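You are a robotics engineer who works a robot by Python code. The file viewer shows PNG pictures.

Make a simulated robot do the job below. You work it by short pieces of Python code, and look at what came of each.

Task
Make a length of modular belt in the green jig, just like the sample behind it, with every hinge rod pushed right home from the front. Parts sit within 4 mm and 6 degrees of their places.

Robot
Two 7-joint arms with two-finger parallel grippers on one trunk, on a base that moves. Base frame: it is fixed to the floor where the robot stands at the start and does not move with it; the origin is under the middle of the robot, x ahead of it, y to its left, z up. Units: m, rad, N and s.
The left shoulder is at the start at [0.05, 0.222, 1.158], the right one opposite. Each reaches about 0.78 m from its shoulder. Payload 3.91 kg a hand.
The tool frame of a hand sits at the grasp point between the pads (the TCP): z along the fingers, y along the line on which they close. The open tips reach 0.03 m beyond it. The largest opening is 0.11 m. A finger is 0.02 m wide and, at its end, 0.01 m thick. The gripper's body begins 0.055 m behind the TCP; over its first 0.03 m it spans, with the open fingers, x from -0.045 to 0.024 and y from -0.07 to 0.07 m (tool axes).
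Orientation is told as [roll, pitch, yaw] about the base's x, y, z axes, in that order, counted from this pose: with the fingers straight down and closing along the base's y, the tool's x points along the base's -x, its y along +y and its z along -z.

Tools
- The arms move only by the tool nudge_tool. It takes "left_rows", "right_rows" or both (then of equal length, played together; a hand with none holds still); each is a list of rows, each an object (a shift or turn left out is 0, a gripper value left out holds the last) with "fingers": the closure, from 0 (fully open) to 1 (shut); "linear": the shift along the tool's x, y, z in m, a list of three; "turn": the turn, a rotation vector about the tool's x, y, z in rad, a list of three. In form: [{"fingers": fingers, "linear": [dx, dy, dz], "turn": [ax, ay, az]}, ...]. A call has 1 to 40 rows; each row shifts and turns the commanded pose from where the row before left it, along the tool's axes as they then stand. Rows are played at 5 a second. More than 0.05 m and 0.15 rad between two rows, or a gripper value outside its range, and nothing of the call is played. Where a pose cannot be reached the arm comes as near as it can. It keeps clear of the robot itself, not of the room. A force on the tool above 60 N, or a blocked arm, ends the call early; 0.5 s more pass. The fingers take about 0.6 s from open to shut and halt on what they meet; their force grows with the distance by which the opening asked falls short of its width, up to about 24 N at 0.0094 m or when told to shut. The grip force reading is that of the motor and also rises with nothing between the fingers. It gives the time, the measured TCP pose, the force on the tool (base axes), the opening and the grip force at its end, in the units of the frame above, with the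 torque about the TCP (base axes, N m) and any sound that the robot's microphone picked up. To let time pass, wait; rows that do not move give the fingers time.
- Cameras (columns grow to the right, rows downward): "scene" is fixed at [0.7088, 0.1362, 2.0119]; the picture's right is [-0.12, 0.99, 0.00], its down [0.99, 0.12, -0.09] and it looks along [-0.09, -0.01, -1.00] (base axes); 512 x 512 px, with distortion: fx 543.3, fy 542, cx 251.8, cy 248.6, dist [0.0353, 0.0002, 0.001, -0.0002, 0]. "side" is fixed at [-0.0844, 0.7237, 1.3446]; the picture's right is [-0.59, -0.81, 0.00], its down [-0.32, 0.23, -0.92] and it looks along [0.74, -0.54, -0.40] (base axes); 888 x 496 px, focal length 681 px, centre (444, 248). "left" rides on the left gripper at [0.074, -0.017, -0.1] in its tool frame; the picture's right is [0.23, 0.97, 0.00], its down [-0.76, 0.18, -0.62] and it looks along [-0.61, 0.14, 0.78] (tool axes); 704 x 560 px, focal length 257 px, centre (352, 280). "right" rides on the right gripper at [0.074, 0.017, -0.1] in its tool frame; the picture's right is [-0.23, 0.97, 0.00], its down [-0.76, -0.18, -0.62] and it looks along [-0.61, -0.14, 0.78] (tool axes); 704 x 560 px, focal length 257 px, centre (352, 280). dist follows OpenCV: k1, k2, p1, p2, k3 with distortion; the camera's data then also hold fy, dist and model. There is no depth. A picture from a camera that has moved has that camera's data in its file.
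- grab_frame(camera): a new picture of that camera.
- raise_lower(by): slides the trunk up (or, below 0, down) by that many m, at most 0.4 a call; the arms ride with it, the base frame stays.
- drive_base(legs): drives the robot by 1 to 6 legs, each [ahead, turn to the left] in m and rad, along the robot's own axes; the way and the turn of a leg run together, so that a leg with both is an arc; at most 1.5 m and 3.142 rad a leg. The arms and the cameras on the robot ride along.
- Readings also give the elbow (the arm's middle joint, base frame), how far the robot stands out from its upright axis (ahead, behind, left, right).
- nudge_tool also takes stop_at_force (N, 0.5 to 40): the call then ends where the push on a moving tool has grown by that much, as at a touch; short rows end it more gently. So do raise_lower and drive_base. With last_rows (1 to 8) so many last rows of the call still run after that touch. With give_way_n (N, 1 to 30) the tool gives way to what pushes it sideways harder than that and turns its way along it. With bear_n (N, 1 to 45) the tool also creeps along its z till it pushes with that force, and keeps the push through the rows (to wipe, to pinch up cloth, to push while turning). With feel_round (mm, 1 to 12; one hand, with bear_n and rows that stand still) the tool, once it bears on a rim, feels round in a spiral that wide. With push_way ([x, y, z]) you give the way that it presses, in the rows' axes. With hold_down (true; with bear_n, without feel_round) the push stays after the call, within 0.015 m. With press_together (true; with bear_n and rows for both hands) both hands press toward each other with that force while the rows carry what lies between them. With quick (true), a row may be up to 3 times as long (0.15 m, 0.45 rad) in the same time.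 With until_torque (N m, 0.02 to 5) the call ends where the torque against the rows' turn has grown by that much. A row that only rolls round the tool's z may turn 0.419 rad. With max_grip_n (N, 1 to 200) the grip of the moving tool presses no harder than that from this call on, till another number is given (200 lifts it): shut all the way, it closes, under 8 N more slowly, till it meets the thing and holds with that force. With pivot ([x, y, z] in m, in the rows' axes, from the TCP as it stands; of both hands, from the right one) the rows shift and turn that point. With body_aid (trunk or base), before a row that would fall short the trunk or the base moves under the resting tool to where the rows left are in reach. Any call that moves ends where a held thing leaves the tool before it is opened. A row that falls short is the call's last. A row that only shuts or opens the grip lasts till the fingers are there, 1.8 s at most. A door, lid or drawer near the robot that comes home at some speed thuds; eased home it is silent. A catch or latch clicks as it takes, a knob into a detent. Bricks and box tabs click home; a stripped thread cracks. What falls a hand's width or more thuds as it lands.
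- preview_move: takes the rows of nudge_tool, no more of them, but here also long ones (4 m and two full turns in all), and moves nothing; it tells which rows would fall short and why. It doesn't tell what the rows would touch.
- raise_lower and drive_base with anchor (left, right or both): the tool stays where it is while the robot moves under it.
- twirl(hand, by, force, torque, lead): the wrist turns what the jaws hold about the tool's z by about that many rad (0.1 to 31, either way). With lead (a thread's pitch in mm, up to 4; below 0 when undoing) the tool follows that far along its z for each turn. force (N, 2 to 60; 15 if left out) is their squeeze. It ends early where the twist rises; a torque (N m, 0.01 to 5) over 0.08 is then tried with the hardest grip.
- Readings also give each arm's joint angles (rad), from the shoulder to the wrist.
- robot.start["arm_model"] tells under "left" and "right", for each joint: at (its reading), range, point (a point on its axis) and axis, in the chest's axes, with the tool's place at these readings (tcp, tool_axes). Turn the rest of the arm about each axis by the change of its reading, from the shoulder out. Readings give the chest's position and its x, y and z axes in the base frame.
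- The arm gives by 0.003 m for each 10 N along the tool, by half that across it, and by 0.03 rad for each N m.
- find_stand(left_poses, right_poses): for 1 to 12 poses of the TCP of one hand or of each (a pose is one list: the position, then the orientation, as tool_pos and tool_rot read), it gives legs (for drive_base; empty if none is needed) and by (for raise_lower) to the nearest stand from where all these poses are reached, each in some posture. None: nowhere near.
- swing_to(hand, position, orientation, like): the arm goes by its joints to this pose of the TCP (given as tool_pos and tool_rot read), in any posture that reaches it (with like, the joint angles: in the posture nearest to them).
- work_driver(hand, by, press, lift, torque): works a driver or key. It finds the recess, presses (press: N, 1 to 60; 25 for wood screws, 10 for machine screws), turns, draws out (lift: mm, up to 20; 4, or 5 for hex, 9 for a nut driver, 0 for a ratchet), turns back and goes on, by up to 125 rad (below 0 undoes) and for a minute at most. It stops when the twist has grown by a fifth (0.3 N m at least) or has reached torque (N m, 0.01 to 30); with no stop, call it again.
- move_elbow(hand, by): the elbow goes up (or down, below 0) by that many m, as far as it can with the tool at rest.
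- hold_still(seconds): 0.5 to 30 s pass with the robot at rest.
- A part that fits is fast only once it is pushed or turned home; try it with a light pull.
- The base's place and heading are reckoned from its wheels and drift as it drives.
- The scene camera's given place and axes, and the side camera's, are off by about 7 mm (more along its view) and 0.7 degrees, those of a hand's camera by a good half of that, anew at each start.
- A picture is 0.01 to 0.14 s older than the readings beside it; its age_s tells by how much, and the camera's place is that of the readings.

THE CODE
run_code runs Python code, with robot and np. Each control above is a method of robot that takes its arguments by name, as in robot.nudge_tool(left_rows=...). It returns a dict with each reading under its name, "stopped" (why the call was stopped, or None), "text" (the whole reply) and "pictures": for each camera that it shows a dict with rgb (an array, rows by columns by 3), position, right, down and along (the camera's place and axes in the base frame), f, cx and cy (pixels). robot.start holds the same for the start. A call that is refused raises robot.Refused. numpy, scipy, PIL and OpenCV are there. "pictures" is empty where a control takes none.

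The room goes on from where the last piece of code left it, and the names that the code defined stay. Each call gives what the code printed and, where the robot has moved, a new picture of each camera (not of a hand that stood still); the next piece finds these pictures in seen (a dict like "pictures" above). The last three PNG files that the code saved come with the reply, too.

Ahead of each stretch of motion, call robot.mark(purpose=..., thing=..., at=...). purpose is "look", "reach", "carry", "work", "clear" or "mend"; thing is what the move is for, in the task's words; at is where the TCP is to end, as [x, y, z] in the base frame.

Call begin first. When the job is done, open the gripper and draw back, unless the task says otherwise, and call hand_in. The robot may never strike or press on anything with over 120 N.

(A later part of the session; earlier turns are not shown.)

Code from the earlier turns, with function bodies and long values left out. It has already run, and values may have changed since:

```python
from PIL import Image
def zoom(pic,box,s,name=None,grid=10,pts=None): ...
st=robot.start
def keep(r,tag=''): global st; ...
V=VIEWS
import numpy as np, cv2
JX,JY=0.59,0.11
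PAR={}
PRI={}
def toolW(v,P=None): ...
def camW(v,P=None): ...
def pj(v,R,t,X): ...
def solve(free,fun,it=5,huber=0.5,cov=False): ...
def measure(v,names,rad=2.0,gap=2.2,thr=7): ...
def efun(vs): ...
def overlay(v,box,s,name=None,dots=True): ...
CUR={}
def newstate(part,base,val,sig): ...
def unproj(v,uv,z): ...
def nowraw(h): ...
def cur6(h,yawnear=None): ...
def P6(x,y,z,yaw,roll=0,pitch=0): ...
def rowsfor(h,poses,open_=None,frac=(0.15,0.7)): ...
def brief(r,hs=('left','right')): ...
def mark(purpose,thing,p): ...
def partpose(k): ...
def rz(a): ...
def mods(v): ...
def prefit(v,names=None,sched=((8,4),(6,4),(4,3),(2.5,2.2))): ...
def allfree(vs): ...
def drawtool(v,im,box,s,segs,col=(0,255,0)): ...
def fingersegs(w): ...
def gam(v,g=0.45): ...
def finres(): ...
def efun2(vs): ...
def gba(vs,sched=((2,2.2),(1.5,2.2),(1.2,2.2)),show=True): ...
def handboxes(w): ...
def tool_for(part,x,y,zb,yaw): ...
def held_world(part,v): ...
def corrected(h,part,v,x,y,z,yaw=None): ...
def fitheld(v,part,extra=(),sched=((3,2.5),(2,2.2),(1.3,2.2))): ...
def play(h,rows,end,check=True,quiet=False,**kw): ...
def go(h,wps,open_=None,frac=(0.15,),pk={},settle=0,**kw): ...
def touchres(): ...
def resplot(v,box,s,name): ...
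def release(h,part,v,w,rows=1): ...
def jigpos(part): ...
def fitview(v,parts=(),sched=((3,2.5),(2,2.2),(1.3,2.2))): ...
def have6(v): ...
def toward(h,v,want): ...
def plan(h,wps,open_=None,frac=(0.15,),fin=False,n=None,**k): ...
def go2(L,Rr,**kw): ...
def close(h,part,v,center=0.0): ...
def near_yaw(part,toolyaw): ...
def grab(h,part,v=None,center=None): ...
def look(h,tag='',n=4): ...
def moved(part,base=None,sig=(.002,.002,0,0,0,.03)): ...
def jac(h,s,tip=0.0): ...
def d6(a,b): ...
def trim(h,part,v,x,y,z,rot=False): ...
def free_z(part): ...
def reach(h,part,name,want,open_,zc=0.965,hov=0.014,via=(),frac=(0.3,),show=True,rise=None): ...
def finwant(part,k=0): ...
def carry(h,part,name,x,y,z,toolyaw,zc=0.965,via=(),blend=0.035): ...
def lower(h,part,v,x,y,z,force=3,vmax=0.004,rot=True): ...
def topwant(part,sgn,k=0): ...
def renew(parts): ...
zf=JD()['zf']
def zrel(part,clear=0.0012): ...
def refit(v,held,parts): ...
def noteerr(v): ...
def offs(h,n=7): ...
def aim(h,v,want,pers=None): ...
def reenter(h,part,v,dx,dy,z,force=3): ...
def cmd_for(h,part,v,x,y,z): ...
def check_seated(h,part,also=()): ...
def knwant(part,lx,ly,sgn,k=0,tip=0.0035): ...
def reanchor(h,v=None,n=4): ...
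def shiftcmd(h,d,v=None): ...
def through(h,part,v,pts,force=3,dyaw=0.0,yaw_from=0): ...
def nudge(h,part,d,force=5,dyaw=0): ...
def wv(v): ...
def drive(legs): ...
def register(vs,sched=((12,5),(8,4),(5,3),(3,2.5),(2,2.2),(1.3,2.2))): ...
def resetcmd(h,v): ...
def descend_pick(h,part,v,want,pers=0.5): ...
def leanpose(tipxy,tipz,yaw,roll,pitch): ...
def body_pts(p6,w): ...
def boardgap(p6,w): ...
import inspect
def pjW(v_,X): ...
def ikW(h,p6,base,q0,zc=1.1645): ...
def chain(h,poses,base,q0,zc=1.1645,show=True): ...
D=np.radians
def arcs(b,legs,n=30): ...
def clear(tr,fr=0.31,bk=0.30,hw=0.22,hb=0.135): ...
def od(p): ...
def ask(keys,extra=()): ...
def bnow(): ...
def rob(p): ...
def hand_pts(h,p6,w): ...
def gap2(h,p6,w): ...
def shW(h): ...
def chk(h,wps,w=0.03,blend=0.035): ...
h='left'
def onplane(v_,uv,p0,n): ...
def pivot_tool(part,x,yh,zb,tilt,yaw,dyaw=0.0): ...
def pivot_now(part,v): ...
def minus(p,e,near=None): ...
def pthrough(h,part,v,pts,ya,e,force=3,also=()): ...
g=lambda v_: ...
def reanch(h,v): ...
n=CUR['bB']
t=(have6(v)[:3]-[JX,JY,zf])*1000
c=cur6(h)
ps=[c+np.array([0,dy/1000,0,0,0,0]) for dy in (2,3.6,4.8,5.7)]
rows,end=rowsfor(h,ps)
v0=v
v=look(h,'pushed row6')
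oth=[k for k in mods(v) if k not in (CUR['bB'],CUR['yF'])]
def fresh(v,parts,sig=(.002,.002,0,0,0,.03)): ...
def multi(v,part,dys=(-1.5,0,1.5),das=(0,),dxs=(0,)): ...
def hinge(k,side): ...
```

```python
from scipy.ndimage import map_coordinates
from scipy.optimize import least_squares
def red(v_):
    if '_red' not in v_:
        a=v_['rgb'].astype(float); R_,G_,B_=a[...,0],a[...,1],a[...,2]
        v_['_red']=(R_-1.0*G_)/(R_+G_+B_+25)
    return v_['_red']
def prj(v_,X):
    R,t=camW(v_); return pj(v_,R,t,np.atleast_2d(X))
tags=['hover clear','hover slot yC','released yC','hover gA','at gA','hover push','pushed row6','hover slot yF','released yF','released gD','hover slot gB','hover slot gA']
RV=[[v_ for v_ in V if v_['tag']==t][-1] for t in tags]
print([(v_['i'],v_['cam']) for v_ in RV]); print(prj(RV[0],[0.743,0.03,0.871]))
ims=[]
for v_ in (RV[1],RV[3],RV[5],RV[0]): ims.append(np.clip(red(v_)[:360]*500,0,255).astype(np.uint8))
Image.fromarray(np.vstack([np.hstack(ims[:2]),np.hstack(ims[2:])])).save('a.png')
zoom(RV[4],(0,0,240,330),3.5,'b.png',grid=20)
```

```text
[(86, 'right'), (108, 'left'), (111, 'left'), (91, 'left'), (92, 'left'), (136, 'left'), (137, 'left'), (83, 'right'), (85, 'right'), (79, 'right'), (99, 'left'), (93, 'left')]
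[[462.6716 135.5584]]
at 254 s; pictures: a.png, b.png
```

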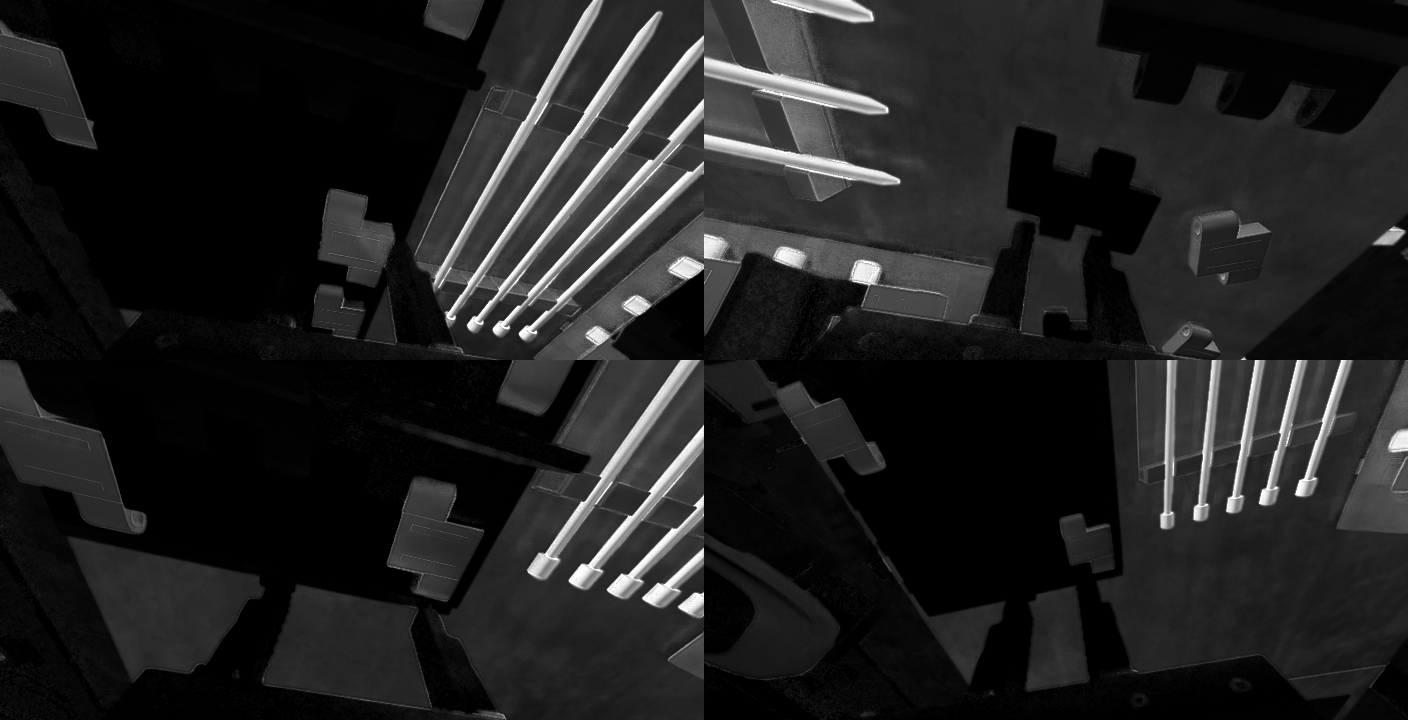

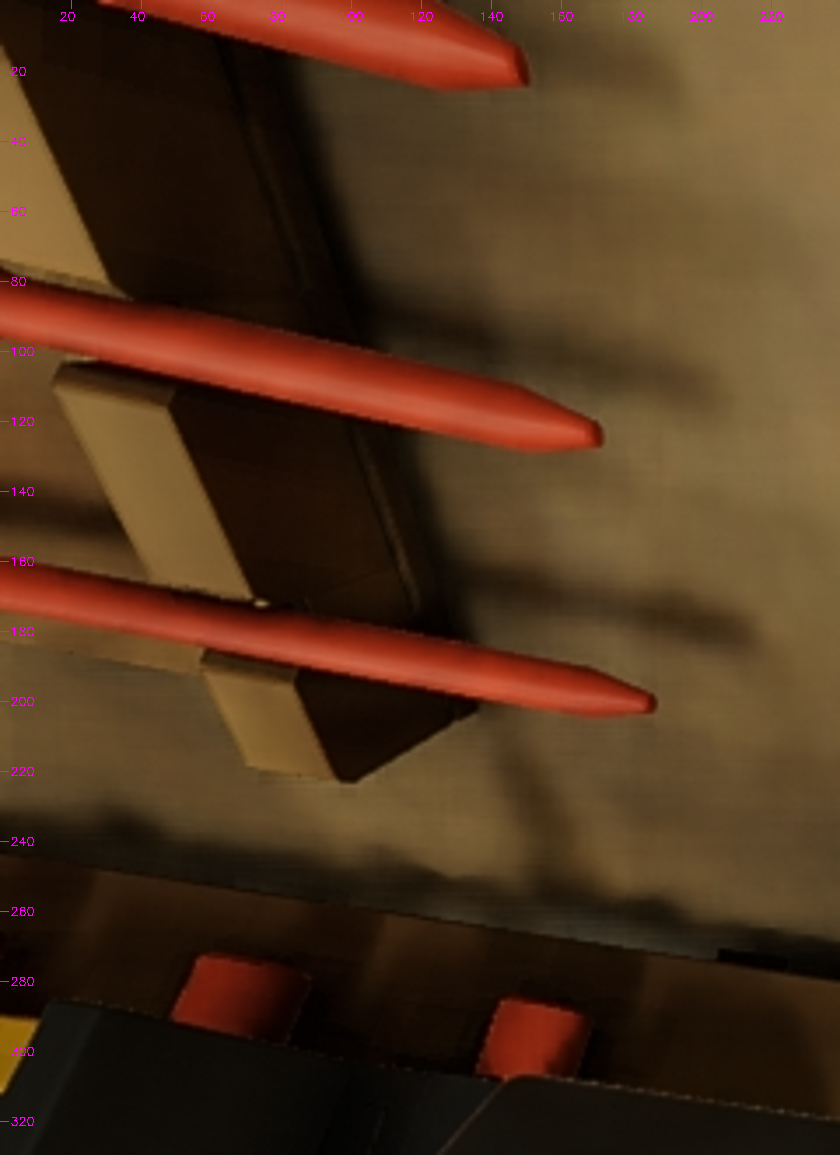

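```python
def rayW(v_,uv):
    R,t=camW(v_); uv=np.atleast_2d(uv); d=np.c_[(uv[:,0]-v_['cx'])/v_['f'],(uv[:,1]-v_['cy'])/v_['f'],np.ones(len(uv))]@R.T
    return t,d/np.linalg.norm(d,axis=1)[:,None]
print(prj(RV[0],rayW(RV[0],[400,100])[0]+0.2*rayW(RV[0],[400,100])[1][0]))
def edges_at(v_,P,u,rad,search=8):
    a,b=prj(v_,np.array([P,P+0.002*u])); R,t=camW(v_); dep=(P-t)@R[:,2]
    if dep<0.03: return None
    d=b-a; d/=np.linalg.norm(d); nn=np.array([-d[1],d[0]]); hw=rad*v_['f']/dep*1.25
    s=np.arange(-hw-search,hw+search,0.25); pts=a+s[:,None]*nn
    if pts.min()<1 or pts[:,0].max()>702 or pts[:,1].max()>558: return None
    pr=np.mean([map_coordinates(red(v_),[(pts+k*d)[:,1],(pts+k*d)[:,0]],order=1) for k in(-1,0,1)],0)
    m=pr>0.27
    if not m.any(): return None
    idx=np.where(m)[0]; i0=idx[np.argmin(abs(s[idx]))]; lo=hi=i0
    while lo>0 and m[lo-1]: lo-=1
    while hi<len(s)-1 and m[hi+1]: hi+=1
    if lo==0 or hi==len(s)-1: return None
    # refine on the colour gradient
    C=np.array([np.mean([map_coordinates(v_['rgb'][...,c].astype(float),[(pts+k*d)[:,1],(pts+k*d)[:,0]],order=1) for k in(-1,0,1)],0) for c in range(3)])
    gr=np.linalg.norm(C[:,4:]-C[:,:-4],axis=0); sg=s[2:-2]; out=[]
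    for e in (s[lo],s[hi]):
        w=(abs(sg-e)<1.6); gg=gr[w]**2
        if gg.sum()==0: return None
        out.append(a+(gg@sg[w]/gg.sum())*nn)
    return np.array(out)
def linedist(v_,uv,A,u):
    t,d=rayW(v_,uv); n=np.cross(d,u); n/=np.linalg.norm(n,axis=1)[:,None]; return n@(A-t)
RODS={}
for k,x0 in enumerate((0.7434,0.7725,0.801,0.829,0.858)):
    p=np.array([x0,x0,0.871,0.871,0.003])
    for search in (12,6,3):
        A=np.array([p[0],0.02,p[2]]); B=np.array([p[1],0.21,p[3]]); u=(B-A)/np.linalg.norm(B-A); obs=[]
        for v_ in RV:
            for y in np.r_[0.024:0.04:0.005,0.066:0.156:0.008,0.184:0.2:0.005]:
                e=edges_at(v_,A+u*(y-0.02),u,0.003,search)
                if e is not None: obs.append((v_,e))
        def fun(q):
            A=np.array([q[0],0.02,q[2]]); B=np.array([q[1],0.21,q[3]]); u=(B-A)/np.linalg.norm(B-A); o=[]
            for v_,e in obs:
                dd=linedist(v_,e,A,u); o+=[dd.mean()*1000,(abs(dd[0]-dd[1])/2-q[4])*1000]
            return np.array(o)
        s=least_squares(fun,p,loss='soft_l1',f_scale=0.3,x_scale=1e-3); p=s.x
    RODS[k]=p; print(k,(p*1000).round(2),len(obs),'mad %.2f'%np.median(abs(s.fun[::2])))
```

```text
[[399.5  99.5]]
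0 [741.77 742.24 870.71 872.92   1.81] 119 mad 0.34
1 [770.76 773.04 870.69 870.41   1.96] 111 mad 0.31
2 [798.54 804.19 871.   867.31   2.01] 102 mad 0.22
3 [826.23 827.68 870.47 871.29   2.05] 88 mad 0.31
4 [855.43 856.85 870.04 871.03   2.26] 67 mad 0.19
at 254 s; pictures: none, as the robot has not moved
```

```python
def red(v_):
    if '_red2' not in v_:
        a=v_['rgb'].astype(float); R_,G_,B_=a[...,0],a[...,1],a[...,2]
        v_['_red2']=(R_-1.5*G_+0.25*(B_-0.55*G_))/(R_+G_+B_+60)
    return v_['_red2']
def rayW(v_,uv):
    R,t=camW(v_); uv=np.atleast_2d(uv)+0.5; d=np.c_[(uv[:,0]-v_['cx'])/v_['f'],(uv[:,1]-v_['cy'])/v_['f'],np.ones(len(uv))]@R.T
    return t,d/np.linalg.norm(d,axis=1)[:,None]
src=inspect.getsource(edges_at).replace('m=pr>0.27','m=pr>0.075'); exec(src)
def fitrod(p,views,searches=(10,5,3)):
    for search in searches:
        A=np.array([p[0],0.02,p[2]]); B=np.array([p[1],0.21,p[3]]); u=(B-A)/np.linalg.norm(B-A); obs=[]
        for v_ in views:
            for y in np.r_[0.024:0.04:0.005,0.066:0.156:0.008,0.184:0.2:0.005]:
                e=edges_at(v_,A+u*(y-0.02),u,0.003,search)
                if e is not None: obs.append((v_,e))
        def fun(q):
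            A=np.array([q[0],0.02,q[2]]); B=np.array([q[1],0.21,q[3]]); u=(B-A)/np.linalg.norm(B-A); o=[]
            for v_,e in obs:
                dd=linedist(v_,e,A,u); o+=[dd.mean()*1000,(abs(dd[0]-dd[1])/2-q[4])*1000]
            return np.array(o+[(q[2]-q[3])*500])
        s=least_squares(fun,p,loss='soft_l1',f_scale=0.3,x_scale=1e-3); p=s.x
    return p,len(obs),np.median(abs(s.fun[:-1:2]))
def axis_profile(v_,A,u,ss):
    uv=prj(v_,A+ss[:,None]*u); ok=(uv.min(1)>1)&(uv[:,0]<702)&(uv[:,1]<558)
    return np.where(ok,map_coordinates(red(v_),[uv[:,1],uv[:,0]],order=1),np.nan)
for k in range(5):
    p=RODS[k].copy(); p[2:4]=0.871; p[4]=0.003
    p,n_,md=fitrod(p,RV); RODS[k]=p; A=np.array([p[0],0.02,p[2]]); B=np.array([p[1],0.21,p[3]]); u=(B-A)/np.linalg.norm(B-A)
    tips=[]
    for v_ in RV:
        ss=np.arange(0.17,0.215,0.0001); pr=axis_profile(v_,A,u,ss)
        if not np.isnan(pr).any() and pr[:50].min()>0.075 and pr[-1]<0.075: tips.append((v_['i'],round(20+1000*ss[np.argmax(pr<0.075)],1)))
    print(k,(p*1000).round(2),n_,'mad %.2f'%md,'tip y',tips)
```

```text
0 [743.48 743.17 871.23 872.2    2.89] 120 mad 0.09 tip y []
1 [772.35 772.13 871.31 871.99   2.91] 116 mad 0.10 tip y []
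2 [800.33 800.43 871.28 871.69   2.89] 102 mad 0.12 tip y []
3 [827.62 827.5  870.94 872.06   2.91] 85 mad 0.09 tip y [(91, np.float64(212.6)), (92, np.float64(212.8))]
4 [856.44 856.67 871.01 871.29   2.91] 65 mad 0.10 tip y [(91, np.float64(212.2)), (92, np.float64(212.3))]
at 254 s; pictures: none, as the robot has not moved
```

```python
def headfit(k,views,p0=(0.0155,0.0035,0.0055)):
    p=RODS[k]; A=np.array([p[0],0.02,p[2]]); B=np.array([p[1],0.21,p[3]]); u=(B-A)/np.linalg.norm(B-A); th=np.linspace(0,2*np.pi,48,endpoint=False)
    def sil(v_,q):
        X=np.vstack([A+u*(y-0.02)+q[2]*np.c_[np.cos(th),0*th,np.sin(th)] for y in q[:2]]); S=np.vstack([A+u*(y-0.02)+0.0029*np.c_[np.cos(th),0*th,np.sin(th)] for y in (q[0],0.05)])
        return prj(v_,X),prj(v_,S)
    data=[]
    for v_ in views:
        h_,s_=sil(v_,p0); lo=np.floor(h_.min(0)-5).astype(int); hi=np.ceil(h_.max(0)+5).astype(int)
        if lo.min()<0 or hi[0]>703 or hi[1]>300: continue
        m=np.clip((red(v_)[lo[1]:hi[1],lo[0]:hi[0]]-0.0)/0.15,0,1); data.append((v_,lo,hi,m))
    def fun(q):
        o=[]
        for v_,lo,hi,m in data:
            im=np.zeros(((hi[1]-lo[1])*8,(hi[0]-lo[0])*8),np.uint8)
            for P in sil(v_,q): cv2.fillConvexPoly(im,cv2.convexHull((((P-lo)+0.5)*8*16).astype(np.int32)),255,cv2.LINE_AA,4)
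            o.append((cv2.resize(im.astype(np.float32)/255,m.shape[::-1],interpolation=cv2.INTER_AREA)-m).ravel())
        return np.concatenate(o)
    s=least_squares(fun,p0,diff_step=None,x_scale=1e-3,jac=lambda q:np.array([(fun(q+np.eye(3)[i]*2e-4)-fun(q-np.eye(3)[i]*2e-4))/4e-4 for i in range(3)]).T,max_nfev=15)
    return s.x,len(data)
HEAD={}
for k in range(5):
    HEAD[k],n_=headfit(k,[RV[0],RV[5],RV[6],RV[7],RV[8]]); print(k,(HEAD[k]*1000).round(2),n_)
v_=RV[2]; zoom(v_,(420,60,704,350),3.6,'a.png',grid=20)
for z in (0.868,0.872,0.876): print(z,[np.ravel(unproj(v_,uv,z)).round(4)[:2] for uv in ((507,92),(501,112))])
```

```text
0 [16.07  4.85  5.64] 5
1 [16.01  4.84  5.6 ] 5
2 [15.87  4.88  5.54] 5
3 [15.63  4.69  5.56] 5
4 [15.53  4.    5.45] 2
0.868 [array([0.7267, 0.1748]), array([0.7287, 0.1668])]
0.872 [array([0.7248, 0.1745]), array([0.7267, 0.1668])]
0.876 [array([0.7229, 0.1743]), array([0.7247, 0.1668])]
at 254 s; pictures: a.png
```

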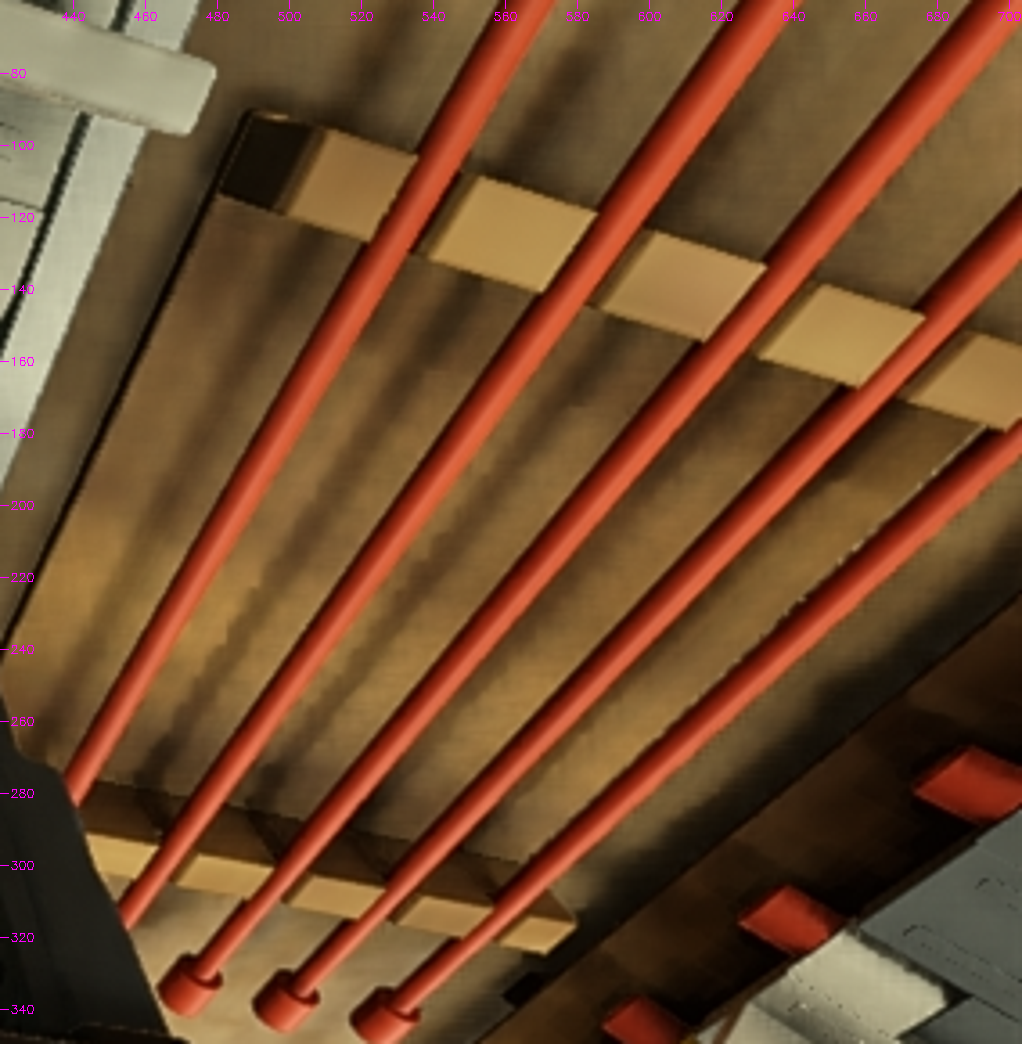

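```python
b0=bnow(); best=None
for h1,L,h2 in ((-45,0.195,-82),(-45,0.21,-82),(-45,0.205,-85),(-42,0.205,-85),(-45,0.2,-80)):
    legs=[[0.0,float(D(h1)-b0[2])],[-L,float(D(h2-h1))]]; tr=arcs(b0,legs); e=tr[-1]
    s_=e[:2]+rz(e[2])@[0.05,0.222]; dl=np.hypot(tr[:,0]-0.482,tr[:,1]-0.447)
    print(h1,L,h2,e[:2].round(3),'sh',s_.round(3),'r4 %.3f'%np.hypot(*(s_-[0.8565,0.1275])),'ins %.3f'%(s_[1]-0.19),'leg',dl[0].round(3),dl[31:].min().round(3),dl[-1].round(3))
legs=[[0.0,float(D(-45)-b0[2])],[-0.205,float(D(-38))]]; bN=arcs(b0,legs)[-1]; print(bN)
p3=[('s',P6(0.5,0.07,1.0,D(-100))),('rod0',P6(0.743,0.1275,0.897,D(-90))),('rod4',P6(0.8565,0.1275,0.897,D(-90))),('mid',P6(0.6,0.12,0.98,D(-180))),('ins0',P6(0.40,0.19,0.911,D(-180))),('end0',P6(0.47,0.19,0.911,D(-180))),('push0',P6(0.335,0.19,0.911,D(-180))),('ins4',P6(0.335,0.03,0.911,D(-180))),('end4',P6(0.47,0.03,0.911,D(-180)))]
chain('left',p3,bN,st['left_joint angles']);
vv=look('left','tmp'); Rt,pt=toolW(vv)
for dx in (0.07,0.08,0.085,0.09,0.095,0.1): print(dx,prj(vv,pt+Rt@[dx,0,0.025]).round(1))
```

```text
-45 0.195 -82 [0.154 0.442] sh [0.381 0.424] r4 0.560 ins 0.234 leg 0.299 0.3 0.328
-45 0.21 -82 [0.148 0.456] sh [0.375 0.437] r4 0.573 ins 0.247 leg 0.299 0.301 0.334
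-45 0.205 -85 [0.155 0.453] sh [0.38  0.422] r4 0.560 ins 0.232 leg 0.299 0.301 0.327
-42 0.205 -85 [0.15 0.45] sh [0.376 0.42 ] r4 0.562 ins 0.230 leg 0.299 0.301 0.332
-45 0.2 -80 [0.149 0.445] sh [0.376 0.435] r4 0.570 ins 0.245 leg 0.299 0.301 0.333
[ 0.1516  0.4517 -1.4486]
s            True True [ 1.37  1.11 -1.24  1.88  1.53 -1.74  0.46] elbow [0.65 0.31 1.14]
rod0         True True [ 1.14  1.42 -1.33  1.38  1.55 -1.38 -0.17] elbow [0.67 0.41 1.14]
rod4         True True [ 1.23  1.18 -1.31  0.64  1.54 -1.44 -0.69] elbow [0.66 0.34 1.13]
mid          True True [ 1.29  1.42 -1.25  1.88  1.55 -1.63 -1.24] elbow [0.68 0.4  1.15]
ins0         True True [ 1.15  1.13 -1.39  2.42  1.3  -1.56 -0.43] elbow [0.65 0.33 1.11]
end0         True True [ 1.14  1.38 -1.38  2.36  1.35 -1.46 -0.71] elbow [0.67 0.39 1.14]
push0        True True [ 1.16  0.86 -1.42  2.4   1.27 -1.65 -0.19] elbow [0.61 0.26 1.08]
ins4         True True [ 1.26  0.62 -1.38  1.76  1.33 -1.62 -0.58] elbow [0.56 0.21 1.09]
end4         True True [ 1.25  0.94 -1.35  1.72  1.38 -1.56 -0.93] elbow [0.63 0.27 1.11]
0.07 [[395.6  99.5]]
0.08 [[404.7  66.9]]
0.085 [[409.6  49. ]]
0.09 [[415.   29.8]]
0.095 [[420.7   9.2]]
0.1 [[426.8 -12.9]]
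at 254 s; pictures: none, as the robot has not moved
```

```python
c0=cur6(h,-1.5); bk=c0+[0,-0.003,0.004,0,0,0]; up=P6(c0[0],c0[1]-0.004,1.0,-np.pi/2)
mark('clear','row 6 modules',up)
r=go(h,[bk,up],open_=0.018,frac=(0.6,),pk=dict(blend=0.003))
mark('reach','hinge rod',P6(0.7434,0.1305,0.897,-np.pi/2))
legs=[[0.0,float(D(-45)-bnow()[2])],[-0.197,float(D(-38))]]
r=drive(legs); print(bnow())
vl=look('left','hover stand')
overlay(vl,(0,0,704,400),1.6,'a.png')
```

```text
t 255.0 stop=None
 left W[ 0.6415 -0.0332  0.9991] rpy[-0.001  0.005 -1.572] F[0.5, -0.1, 0.5] T[-0.02, 0.02, -0.02] open 0.0186 grip 0.0 q[ 1.38  1.04 -1.23  1.87  1.53 -1.77  0.46] elbow[0.74 0.24 1.13] 
   left joints allow a turn about the tool's z of: [3.316, -2.443] stops so far: 3
   err [ 1.5 -2.4 -0.9]
t 258.6 stop=None
 left W[0.4841 0.0648 0.9998] rpy[-0.002  0.006 -1.782] F[-0.9, -0.5, 0.3] T[0.03, -0.04, 0.01] open 0.0186 grip 0.1 q[ 1.38  1.04 -1.23  1.87  1.53 -1.77  0.46] elbow[0.63 0.31 1.13]
 right W[-0.0228  0.1274  1.0209] rpy[ 0.    -0.001  2.856] F[0.3, -0.1, 0.1] T[0.0, -0.01, 0.0] open 0.0277 grip 0.0 q[ 1.5   1.12 -1.26  2.41 -1.41  1.76  0.16] elbow[-0.31  0.18  1.15] 
   stops so far: 3
[0.139, 0.4492, -1.415] [0.1361, 0.4472, 1.1578] [array([ 1.4,  0.1, -0.4])]
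[ 0.1516  0.4479 -1.4314]
at 259 s; pictures: scene, right, left, side, a.png
```

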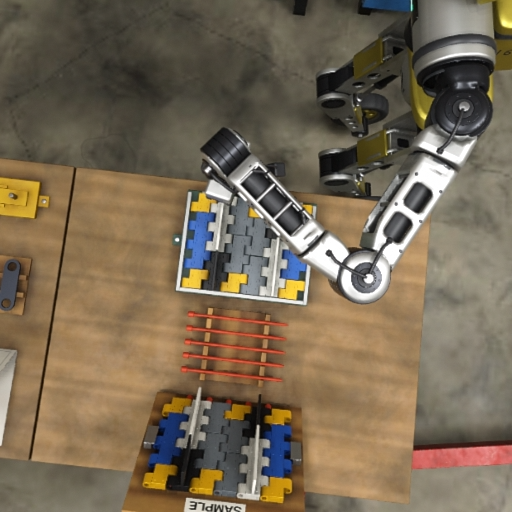

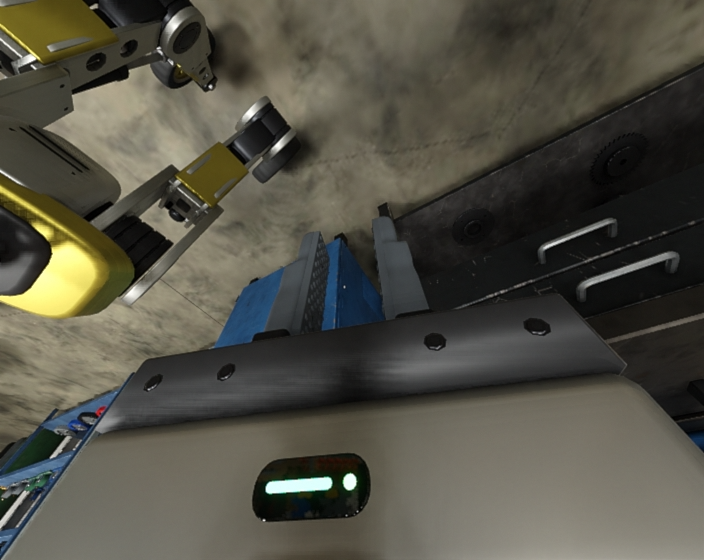

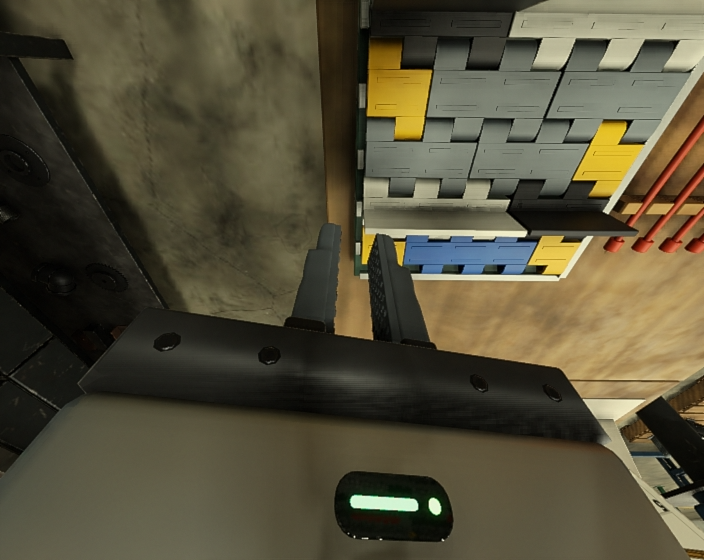

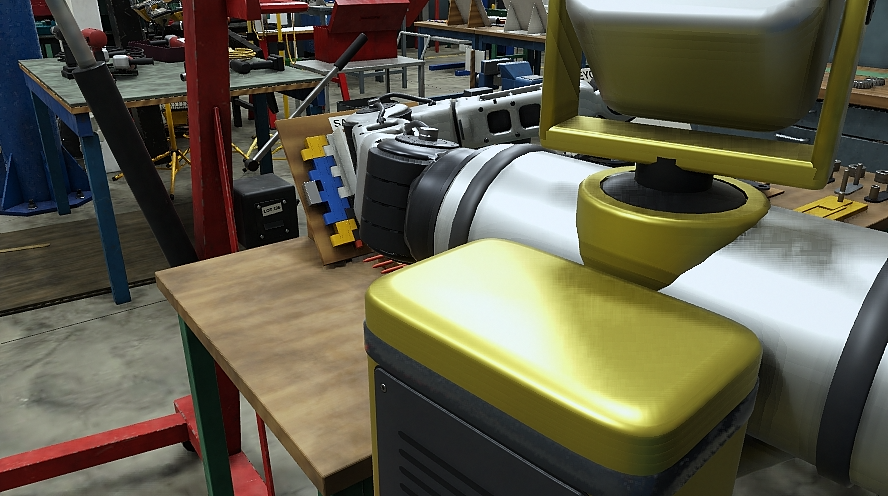

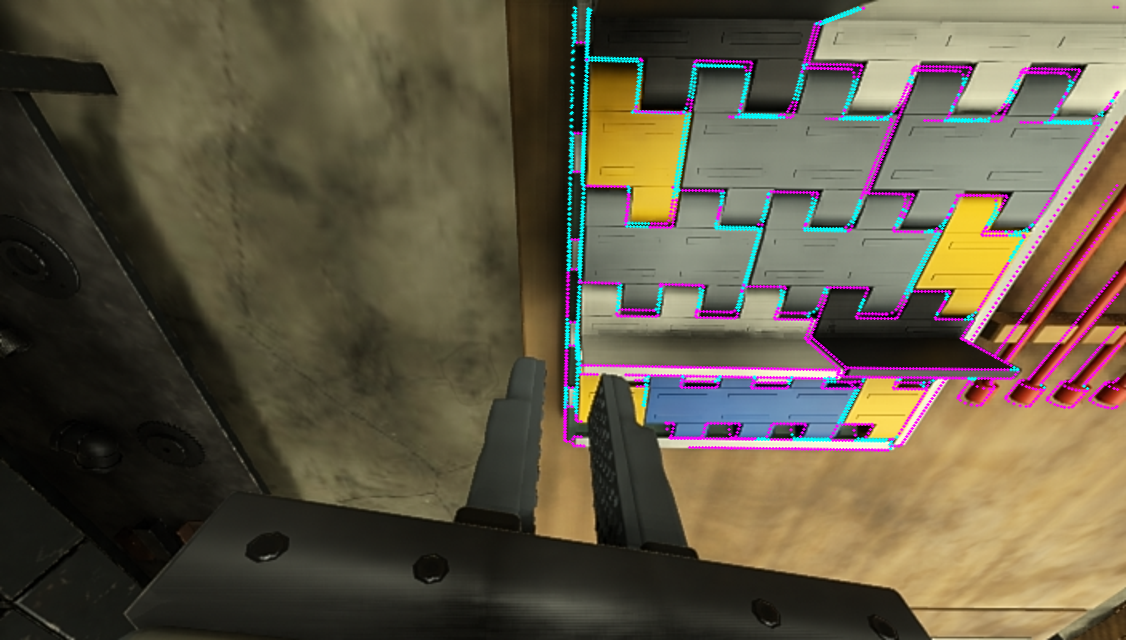

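```python
register([vl],sched=((5,3),(3,2.5),(2,2.2),(1.3,2.2)))
vis=['kL','wA','yE','gC','gD','gA','gB','yC','wB','kR','yD','bB','yF']
fresh(vl,vis,sig=(.001,.001,0,0,0,.01))
fitview(vl,vis,sched=((2,2.2),(1.5,2.2),(1.3,2.2),(1.3,2.2)))
resetcmd('left',vl); print(bnow(),shW('left'))
ROWS=[['yA','bA','yB'],['kL','wA'],['yE','gC','gD'],['gA','gB','yC'],['wB','kR'],['yD','bB','yF']]
def hinges():
    for i in range(5): print('hinge',i+1,[hinge(k,-1).tolist() for k in ROWS[i]],'|',[hinge(k,1).tolist() for k in ROWS[i+1]])
hinges()
overlay(vl,(330,0,704,300),3.2,'a.png')
```

```text
register n 2155 mad 0.35 [  6.2 -10.2  -0.5   0.5  -0.8 -20.5] [0.5 0.5 0.3 0.5 0.5 1. ] [array([-0. , -0. , -1.5, -1.2, -3.9, -0. ])]
fit n 2139 mad 0.14 view [-0.5  0.6  0.3  0.9  0.   0.4]
   kL [-61.05  61.59   0.     0.     0.     0.04] sd [0.15 0.09 0.   0.   0.   2.16] n 102
   wA [39.45 61.37  0.    0.    0.   -0.14] sd [0.12 0.1  0.   0.   0.   0.99] n 145
   yE [-80.87  21.74   0.     0.     0.     0.07] sd [0.23 0.12 0.   0.   0.   5.73] n 48
   gC [-20.92  21.69   0.     0.     0.    -0.11] sd [0.11 0.09 0.   0.   0.   1.9 ] n 166
   gD [59.92 21.97  0.    0.    0.   -0.04] sd [0.1  0.11 0.   0.   0.   1.59] n 232
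   gA [-60.54 -17.91   0.     0.     0.    -0.48] sd [0.15 0.08 0.   0.   0.   2.39] n 123
   gB [ 19.53 -17.83   0.     0.     0.     0.06] sd [0.13 0.09 0.   0.   0.   2.33] n 131
   yC [ 79.5  -18.21   0.     0.     0.     0.85] sd [0.11 0.12 0.   0.   0.   4.29] n 88
   wB [-40.75 -58.72   0.     0.     0.    -0.39] sd [0.13 0.08 0.   0.   0.   1.16] n 333
   kR [ 60.53 -58.21   0.     0.     0.     0.17] sd [0.11 0.1  0.   0.   0.   1.6 ] n 290
   yD [-80.12 -99.12   0.     0.     0.     0.31] sd [0.3  0.26 0.   0.   0.   8.71] n 12
   bB [ -0.38 -98.74   0.     0.     0.     0.84] sd [0.13 0.1  0.   0.   0.   2.3 ] n 142
   yF [ 79.84 -98.3    0.     0.     0.     0.94] sd [0.15 0.15 0.   0.   0.   5.86] n 71
[ 0.1529  0.4485 -1.4355] [0.3796 0.4289 1.1578]
hinge 1 [[80.16, 80.12], [80.11, 79.87], [80.14, 80.16]] | [[81.56, 81.62], [81.52, 81.22]]
hinge 2 [[41.56, 41.62], [41.52, 41.22]] | [[41.72, 41.76], [41.77, 41.61], [42.0, 41.94]]
hinge 3 [[1.72, 1.76], [1.77, 1.61], [2.0, 1.94]] | [[2.43, 1.75], [2.13, 2.21], [1.49, 2.09]]
hinge 4 [[-37.57, -38.25], [-37.87, -37.79], [-38.51, -37.91]] | [[-38.31, -39.13], [-38.33, -38.09]]
hinge 5 [[-78.31, -79.13], [-78.33, -78.09]] | [[-79.23, -79.01], [-79.62, -77.86], [-78.63, -77.97]]
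at 259 s; pictures: a.png
```

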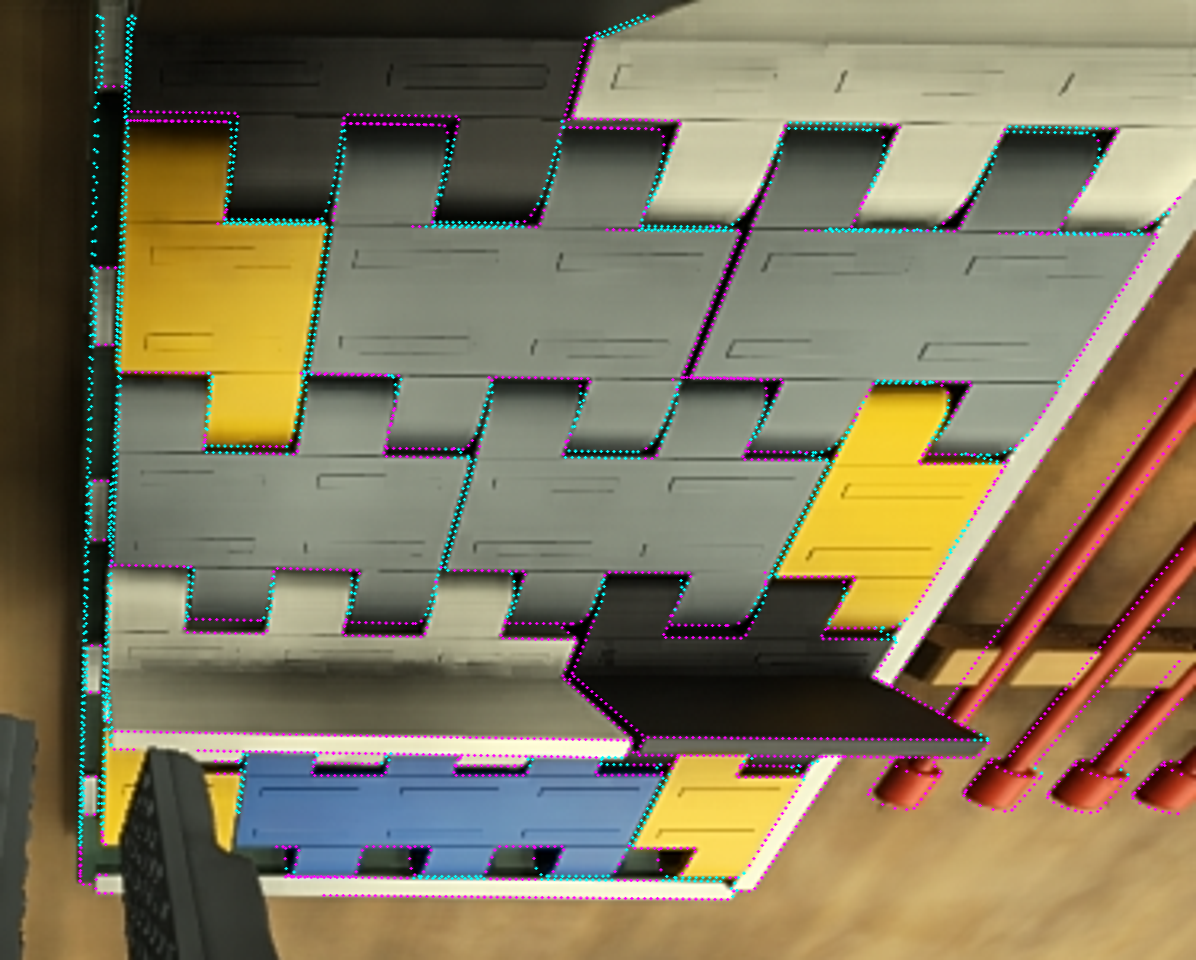

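```python
for k_ in ('yA','bA','yB'):
    n=newstate(k_,'j',PAR[CUR[k_]]+[0,0.0011,0,0,0,0],[.001,.001,0,0,0,.01])
ZR=0.8715; GT=0.082; GD=0.0245   # rod axis height on rack, tip ahead of grip, axis below TCP
def rack_fit(v,k,ys=np.r_[0.10:0.16:0.005,0.182:0.2:0.004],searches=(14,6,3)):
    p=RODS[k].copy(); p[2:4]=ZR
    for search in searches:
        A=np.array([p[0],0.02,ZR]); B=np.array([p[1],0.21,ZR]); u=(B-A)/np.linalg.norm(B-A)
        obs=[e for e in (edges_at(v,A+u*(y-0.02),u,0.003,search) for y in ys) if e is not None]
        def fun(q):
            A=np.array([q[0],0.02,ZR]); B=np.array([q[1],0.21,ZR]); u=(B-A)/np.linalg.norm(B-A)
            return np.r_[[linedist(v,e,A,u).mean()*1000 for e in obs],(q[1]-q[0])*100]
        s=least_squares(fun,p[:2],loss='soft_l1',f_scale=0.2,x_scale=1e-3); p[:2]=s.x
    A=np.array([p[0],0.02,ZR]); B=np.array([p[1],0.21,ZR]); u=(B-A)/np.linalg.norm(B-A)
    rad=np.median([abs(np.diff(linedist(v,e,A,u)))/2 for e in obs]); ss=np.arange(0.175,0.205,0.0001); pr=axis_profile(v,A,u,ss)
    tip=0.02+ss[np.argmax(~(pr>0.075))]
    print('rod',k,'x',(p[:2]*1000).round(2),'n',len(obs),'mad %.2f'%np.median(abs(s.fun[:-1])),'r %.2f'%(rad*1000),'tip y %.1f'%(tip*1000))
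    return A,u,tip
def rod_want(A,u,tip):
    P=A+u*(tip-GT-0.02); return P6(P[0],P[1],ZR+GD,np.arctan2(u[1],u[0])-np.pi)
def rod_reach(k,pre,hov=0.014):
    want=P6(RODS[k][:2].mean(),0.2125-GT,ZR+GD,-np.pi/2); ov=want.copy(); ov[2]=0.965; hv=want.copy(); hv[2]+=hov
    chk(h,[*pre,ov,hv],0.018,blend=0.03); mark('reach','hinge rod',want)
    r=go(h,[*pre,ov,hv],open_=(0.018 if abs(st[h+'_opening']-0.018)>0.002 else None),frac=(0.4,),pk=dict(blend=0.03,fin=True))
    v=look(h,'hover rod'); prefit(v,sched=((5,3),(3,2.5))); fitview(v,[]); print('e',(d6(v['cmd'],have6(v))*1000).round(1))
    return v,rod_want(*rack_fit(v,k))
k=0
v,want=rod_reach(k,[P6(0.68,0.12,0.985,D(-92))])
print(((want-have6(v))*1000).round(1))
overlay(v,(0,0,704,400),1.6,'a.png')
```

```text
rows 10 wd 0.381..0.474 board gap 0.094
t 261.6 stop=None
 left W[0.7429 0.1289 0.9087] rpy[-0.     0.001 -1.567] F[-0.1, -0.9, 0.0] T[-0.03, 0.0, -0.02] open 0.0186 grip 0.0 q[ 1.1   1.42 -1.22  1.38  1.53 -1.45 -0.18] elbow[0.66 0.42 1.13] 
   left joints allow a turn about the tool's z of: [2.793, -3.142] stops so far: 3
   err [-0.4 -1.6 -1.3]
fit n 1688 mad 0.25 view [ 0.1  0.9  0.7  1.2  2.6 -1.8]
e [-0.  -0.6 -0.4  3.2  3.   1.6]
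rod 0 x [743.11 743.58] n 17 mad 0.03 r 2.88 tip y 213.7
[  0.1   1.8 -13.6   3.   -3.2  -4. ]
at 262 s; pictures: scene, left, side, a.png
```

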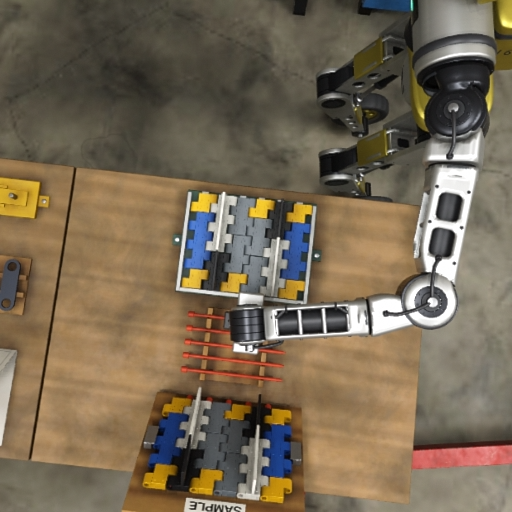

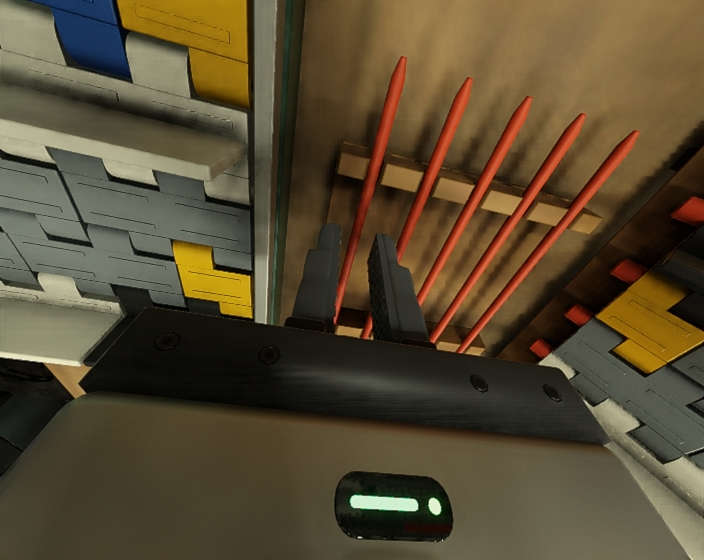

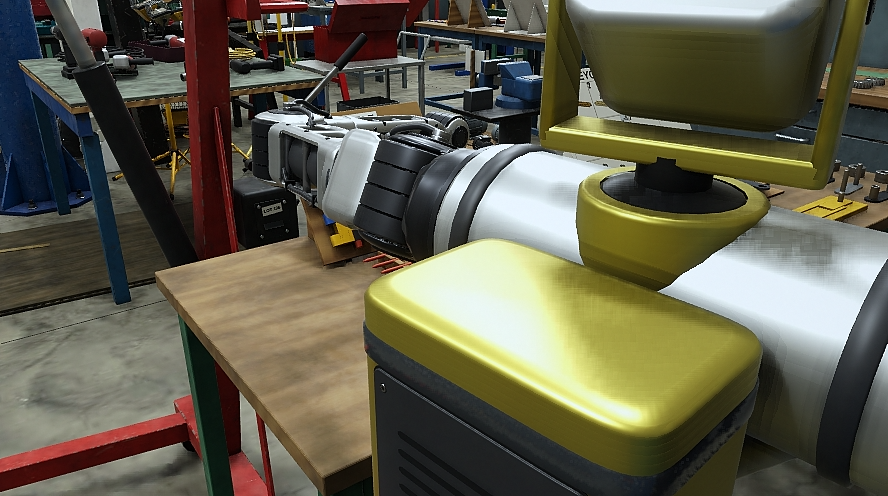

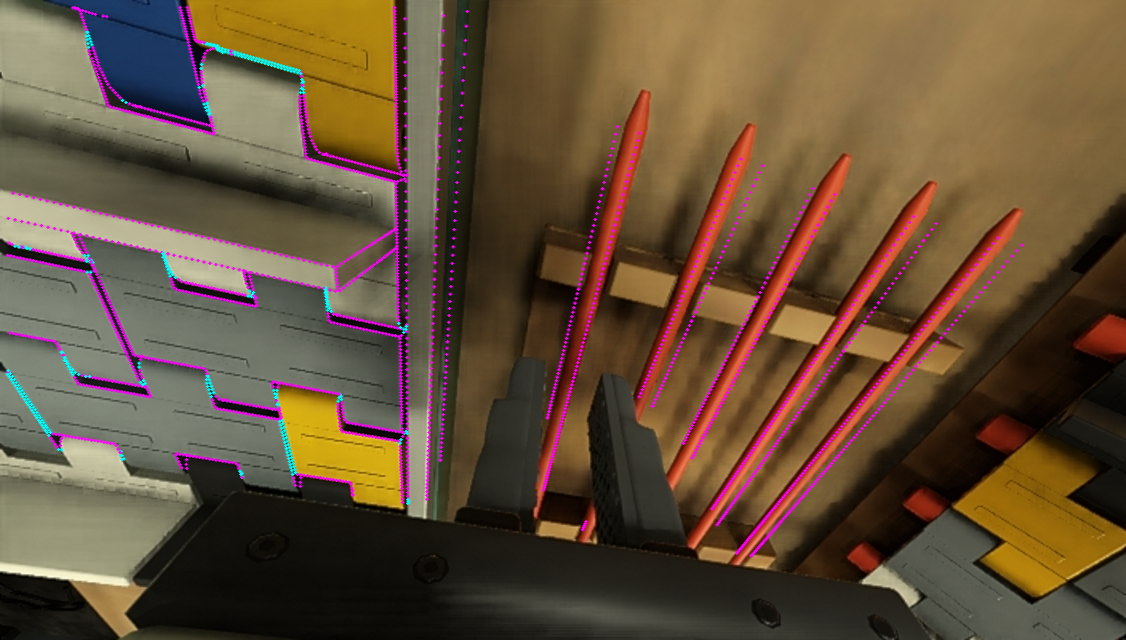

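```python
for k_ in range(5): CUR.pop('r%d'%k_,None)
for k_ in (1,2,3,4): rack_fit(v,k_,ys=np.r_[0.145:0.16:0.004,0.182:0.2:0.004]); print('   was',(RODS[k_][:2]*1000).round(2))
def rod_pick(v,want,k):
    t=cur6(h); d=want-have6(v); t[:3]+=d[:3]; 
    dy=(d[5]+np.pi)%(2*np.pi)-np.pi
    if abs(dy)>0.008: t[5]+=dy
    r=go(h,[t],pk=dict(vmax=0.006,acc=0.003),stop_at_force=5); assert not r['stopped']
    r=keep(robot.nudge_tool(**{h+'_rows':[dict(fingers=1.0)]})); brief(r,[h]); assert 0.002<r[h+'_opening']<0.007
    v2=look(h,'gripped rod'); PAR['view%d'%v2['i']][:]=PAR['view%d'%v['i']]; prefit(v2,sched=((3,2.5),(2,2.2))); fitview(v2,[])
    A,u,tip=rack_fit(v2,k,ys=np.r_[0.147:0.16:0.003,0.182:0.2:0.003],searches=(8,4,3)); Rt,pt=toolW(v2)
    ul=Rt.T@u; T=Rt.T@(A+u*(tip-0.02)-pt); G=T-ul*T[0]/ul[0]
    print('in hand: grip',(G*1000).round(2),'tip',(T*1000).round(2)); return v2,G,T
v,G,T=rod_pick(v,want,k)
zoom(v,(300,20,500,340),3,'a.png',grid=20)
```

```text
rod 1 x [772.4  772.36] n 9 mad 0.02 r 2.97 tip y 213.7
   was [772.35 772.13]
rod 2 x [799.99 800.43] n 9 mad 0.03 r 2.96 tip y 213.7
   was [800.33 800.43]
rod 3 x [826.95 827.52] n 9 mad 0.02 r 2.98 tip y 213.7
   was [827.62 827.5 ]
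rod 4 x [855.95 856.26] n 9 mad 0.01 r 2.94 tip y 213.7
   was [856.44 856.67]
t 262.7 stop=None
 left W[0.7447 0.1322 0.8955] rpy[-0.     0.001 -1.567] F[0.5, 0.2, -0.2] T[-0.01, -0.02, -0.02] open 0.0186 grip 0.1 q[ 1.08  1.42 -1.23  1.38  1.53 -1.41 -0.18] elbow[0.66 0.42 1.13] 
   left joints allow a turn about the tool's z of: [2.793, -3.142] stops so far: 3
   err [ 1.3 -0.1 -0.8]
t 263.3 stop=None
 left W[0.7447 0.1322 0.8954] rpy[-0.     0.001 -1.567] F[0.1, -0.8, -0.4] T[0.02, -0.02, -0.01] open 0.0046 grip 24.1 q[ 1.08  1.42 -1.23  1.38  1.53 -1.41 -0.18] elbow[0.66 0.42 1.13] 
   left joints allow a turn about the tool's z of: [2.793, -3.142] stops so far: 3
fit n 1514 mad 0.27 view [-1.  -0.6 -0.3  1.7  1.6 -1.5]
rod 0 x [743.64 743.82] n 12 mad 0.05 r 2.93 tip y 213.9
in hand: grip [ 0.    0.24 24.09] tip [82.36  0.43 24.37]
at 263 s; pictures: scene, left, side, a.png
```

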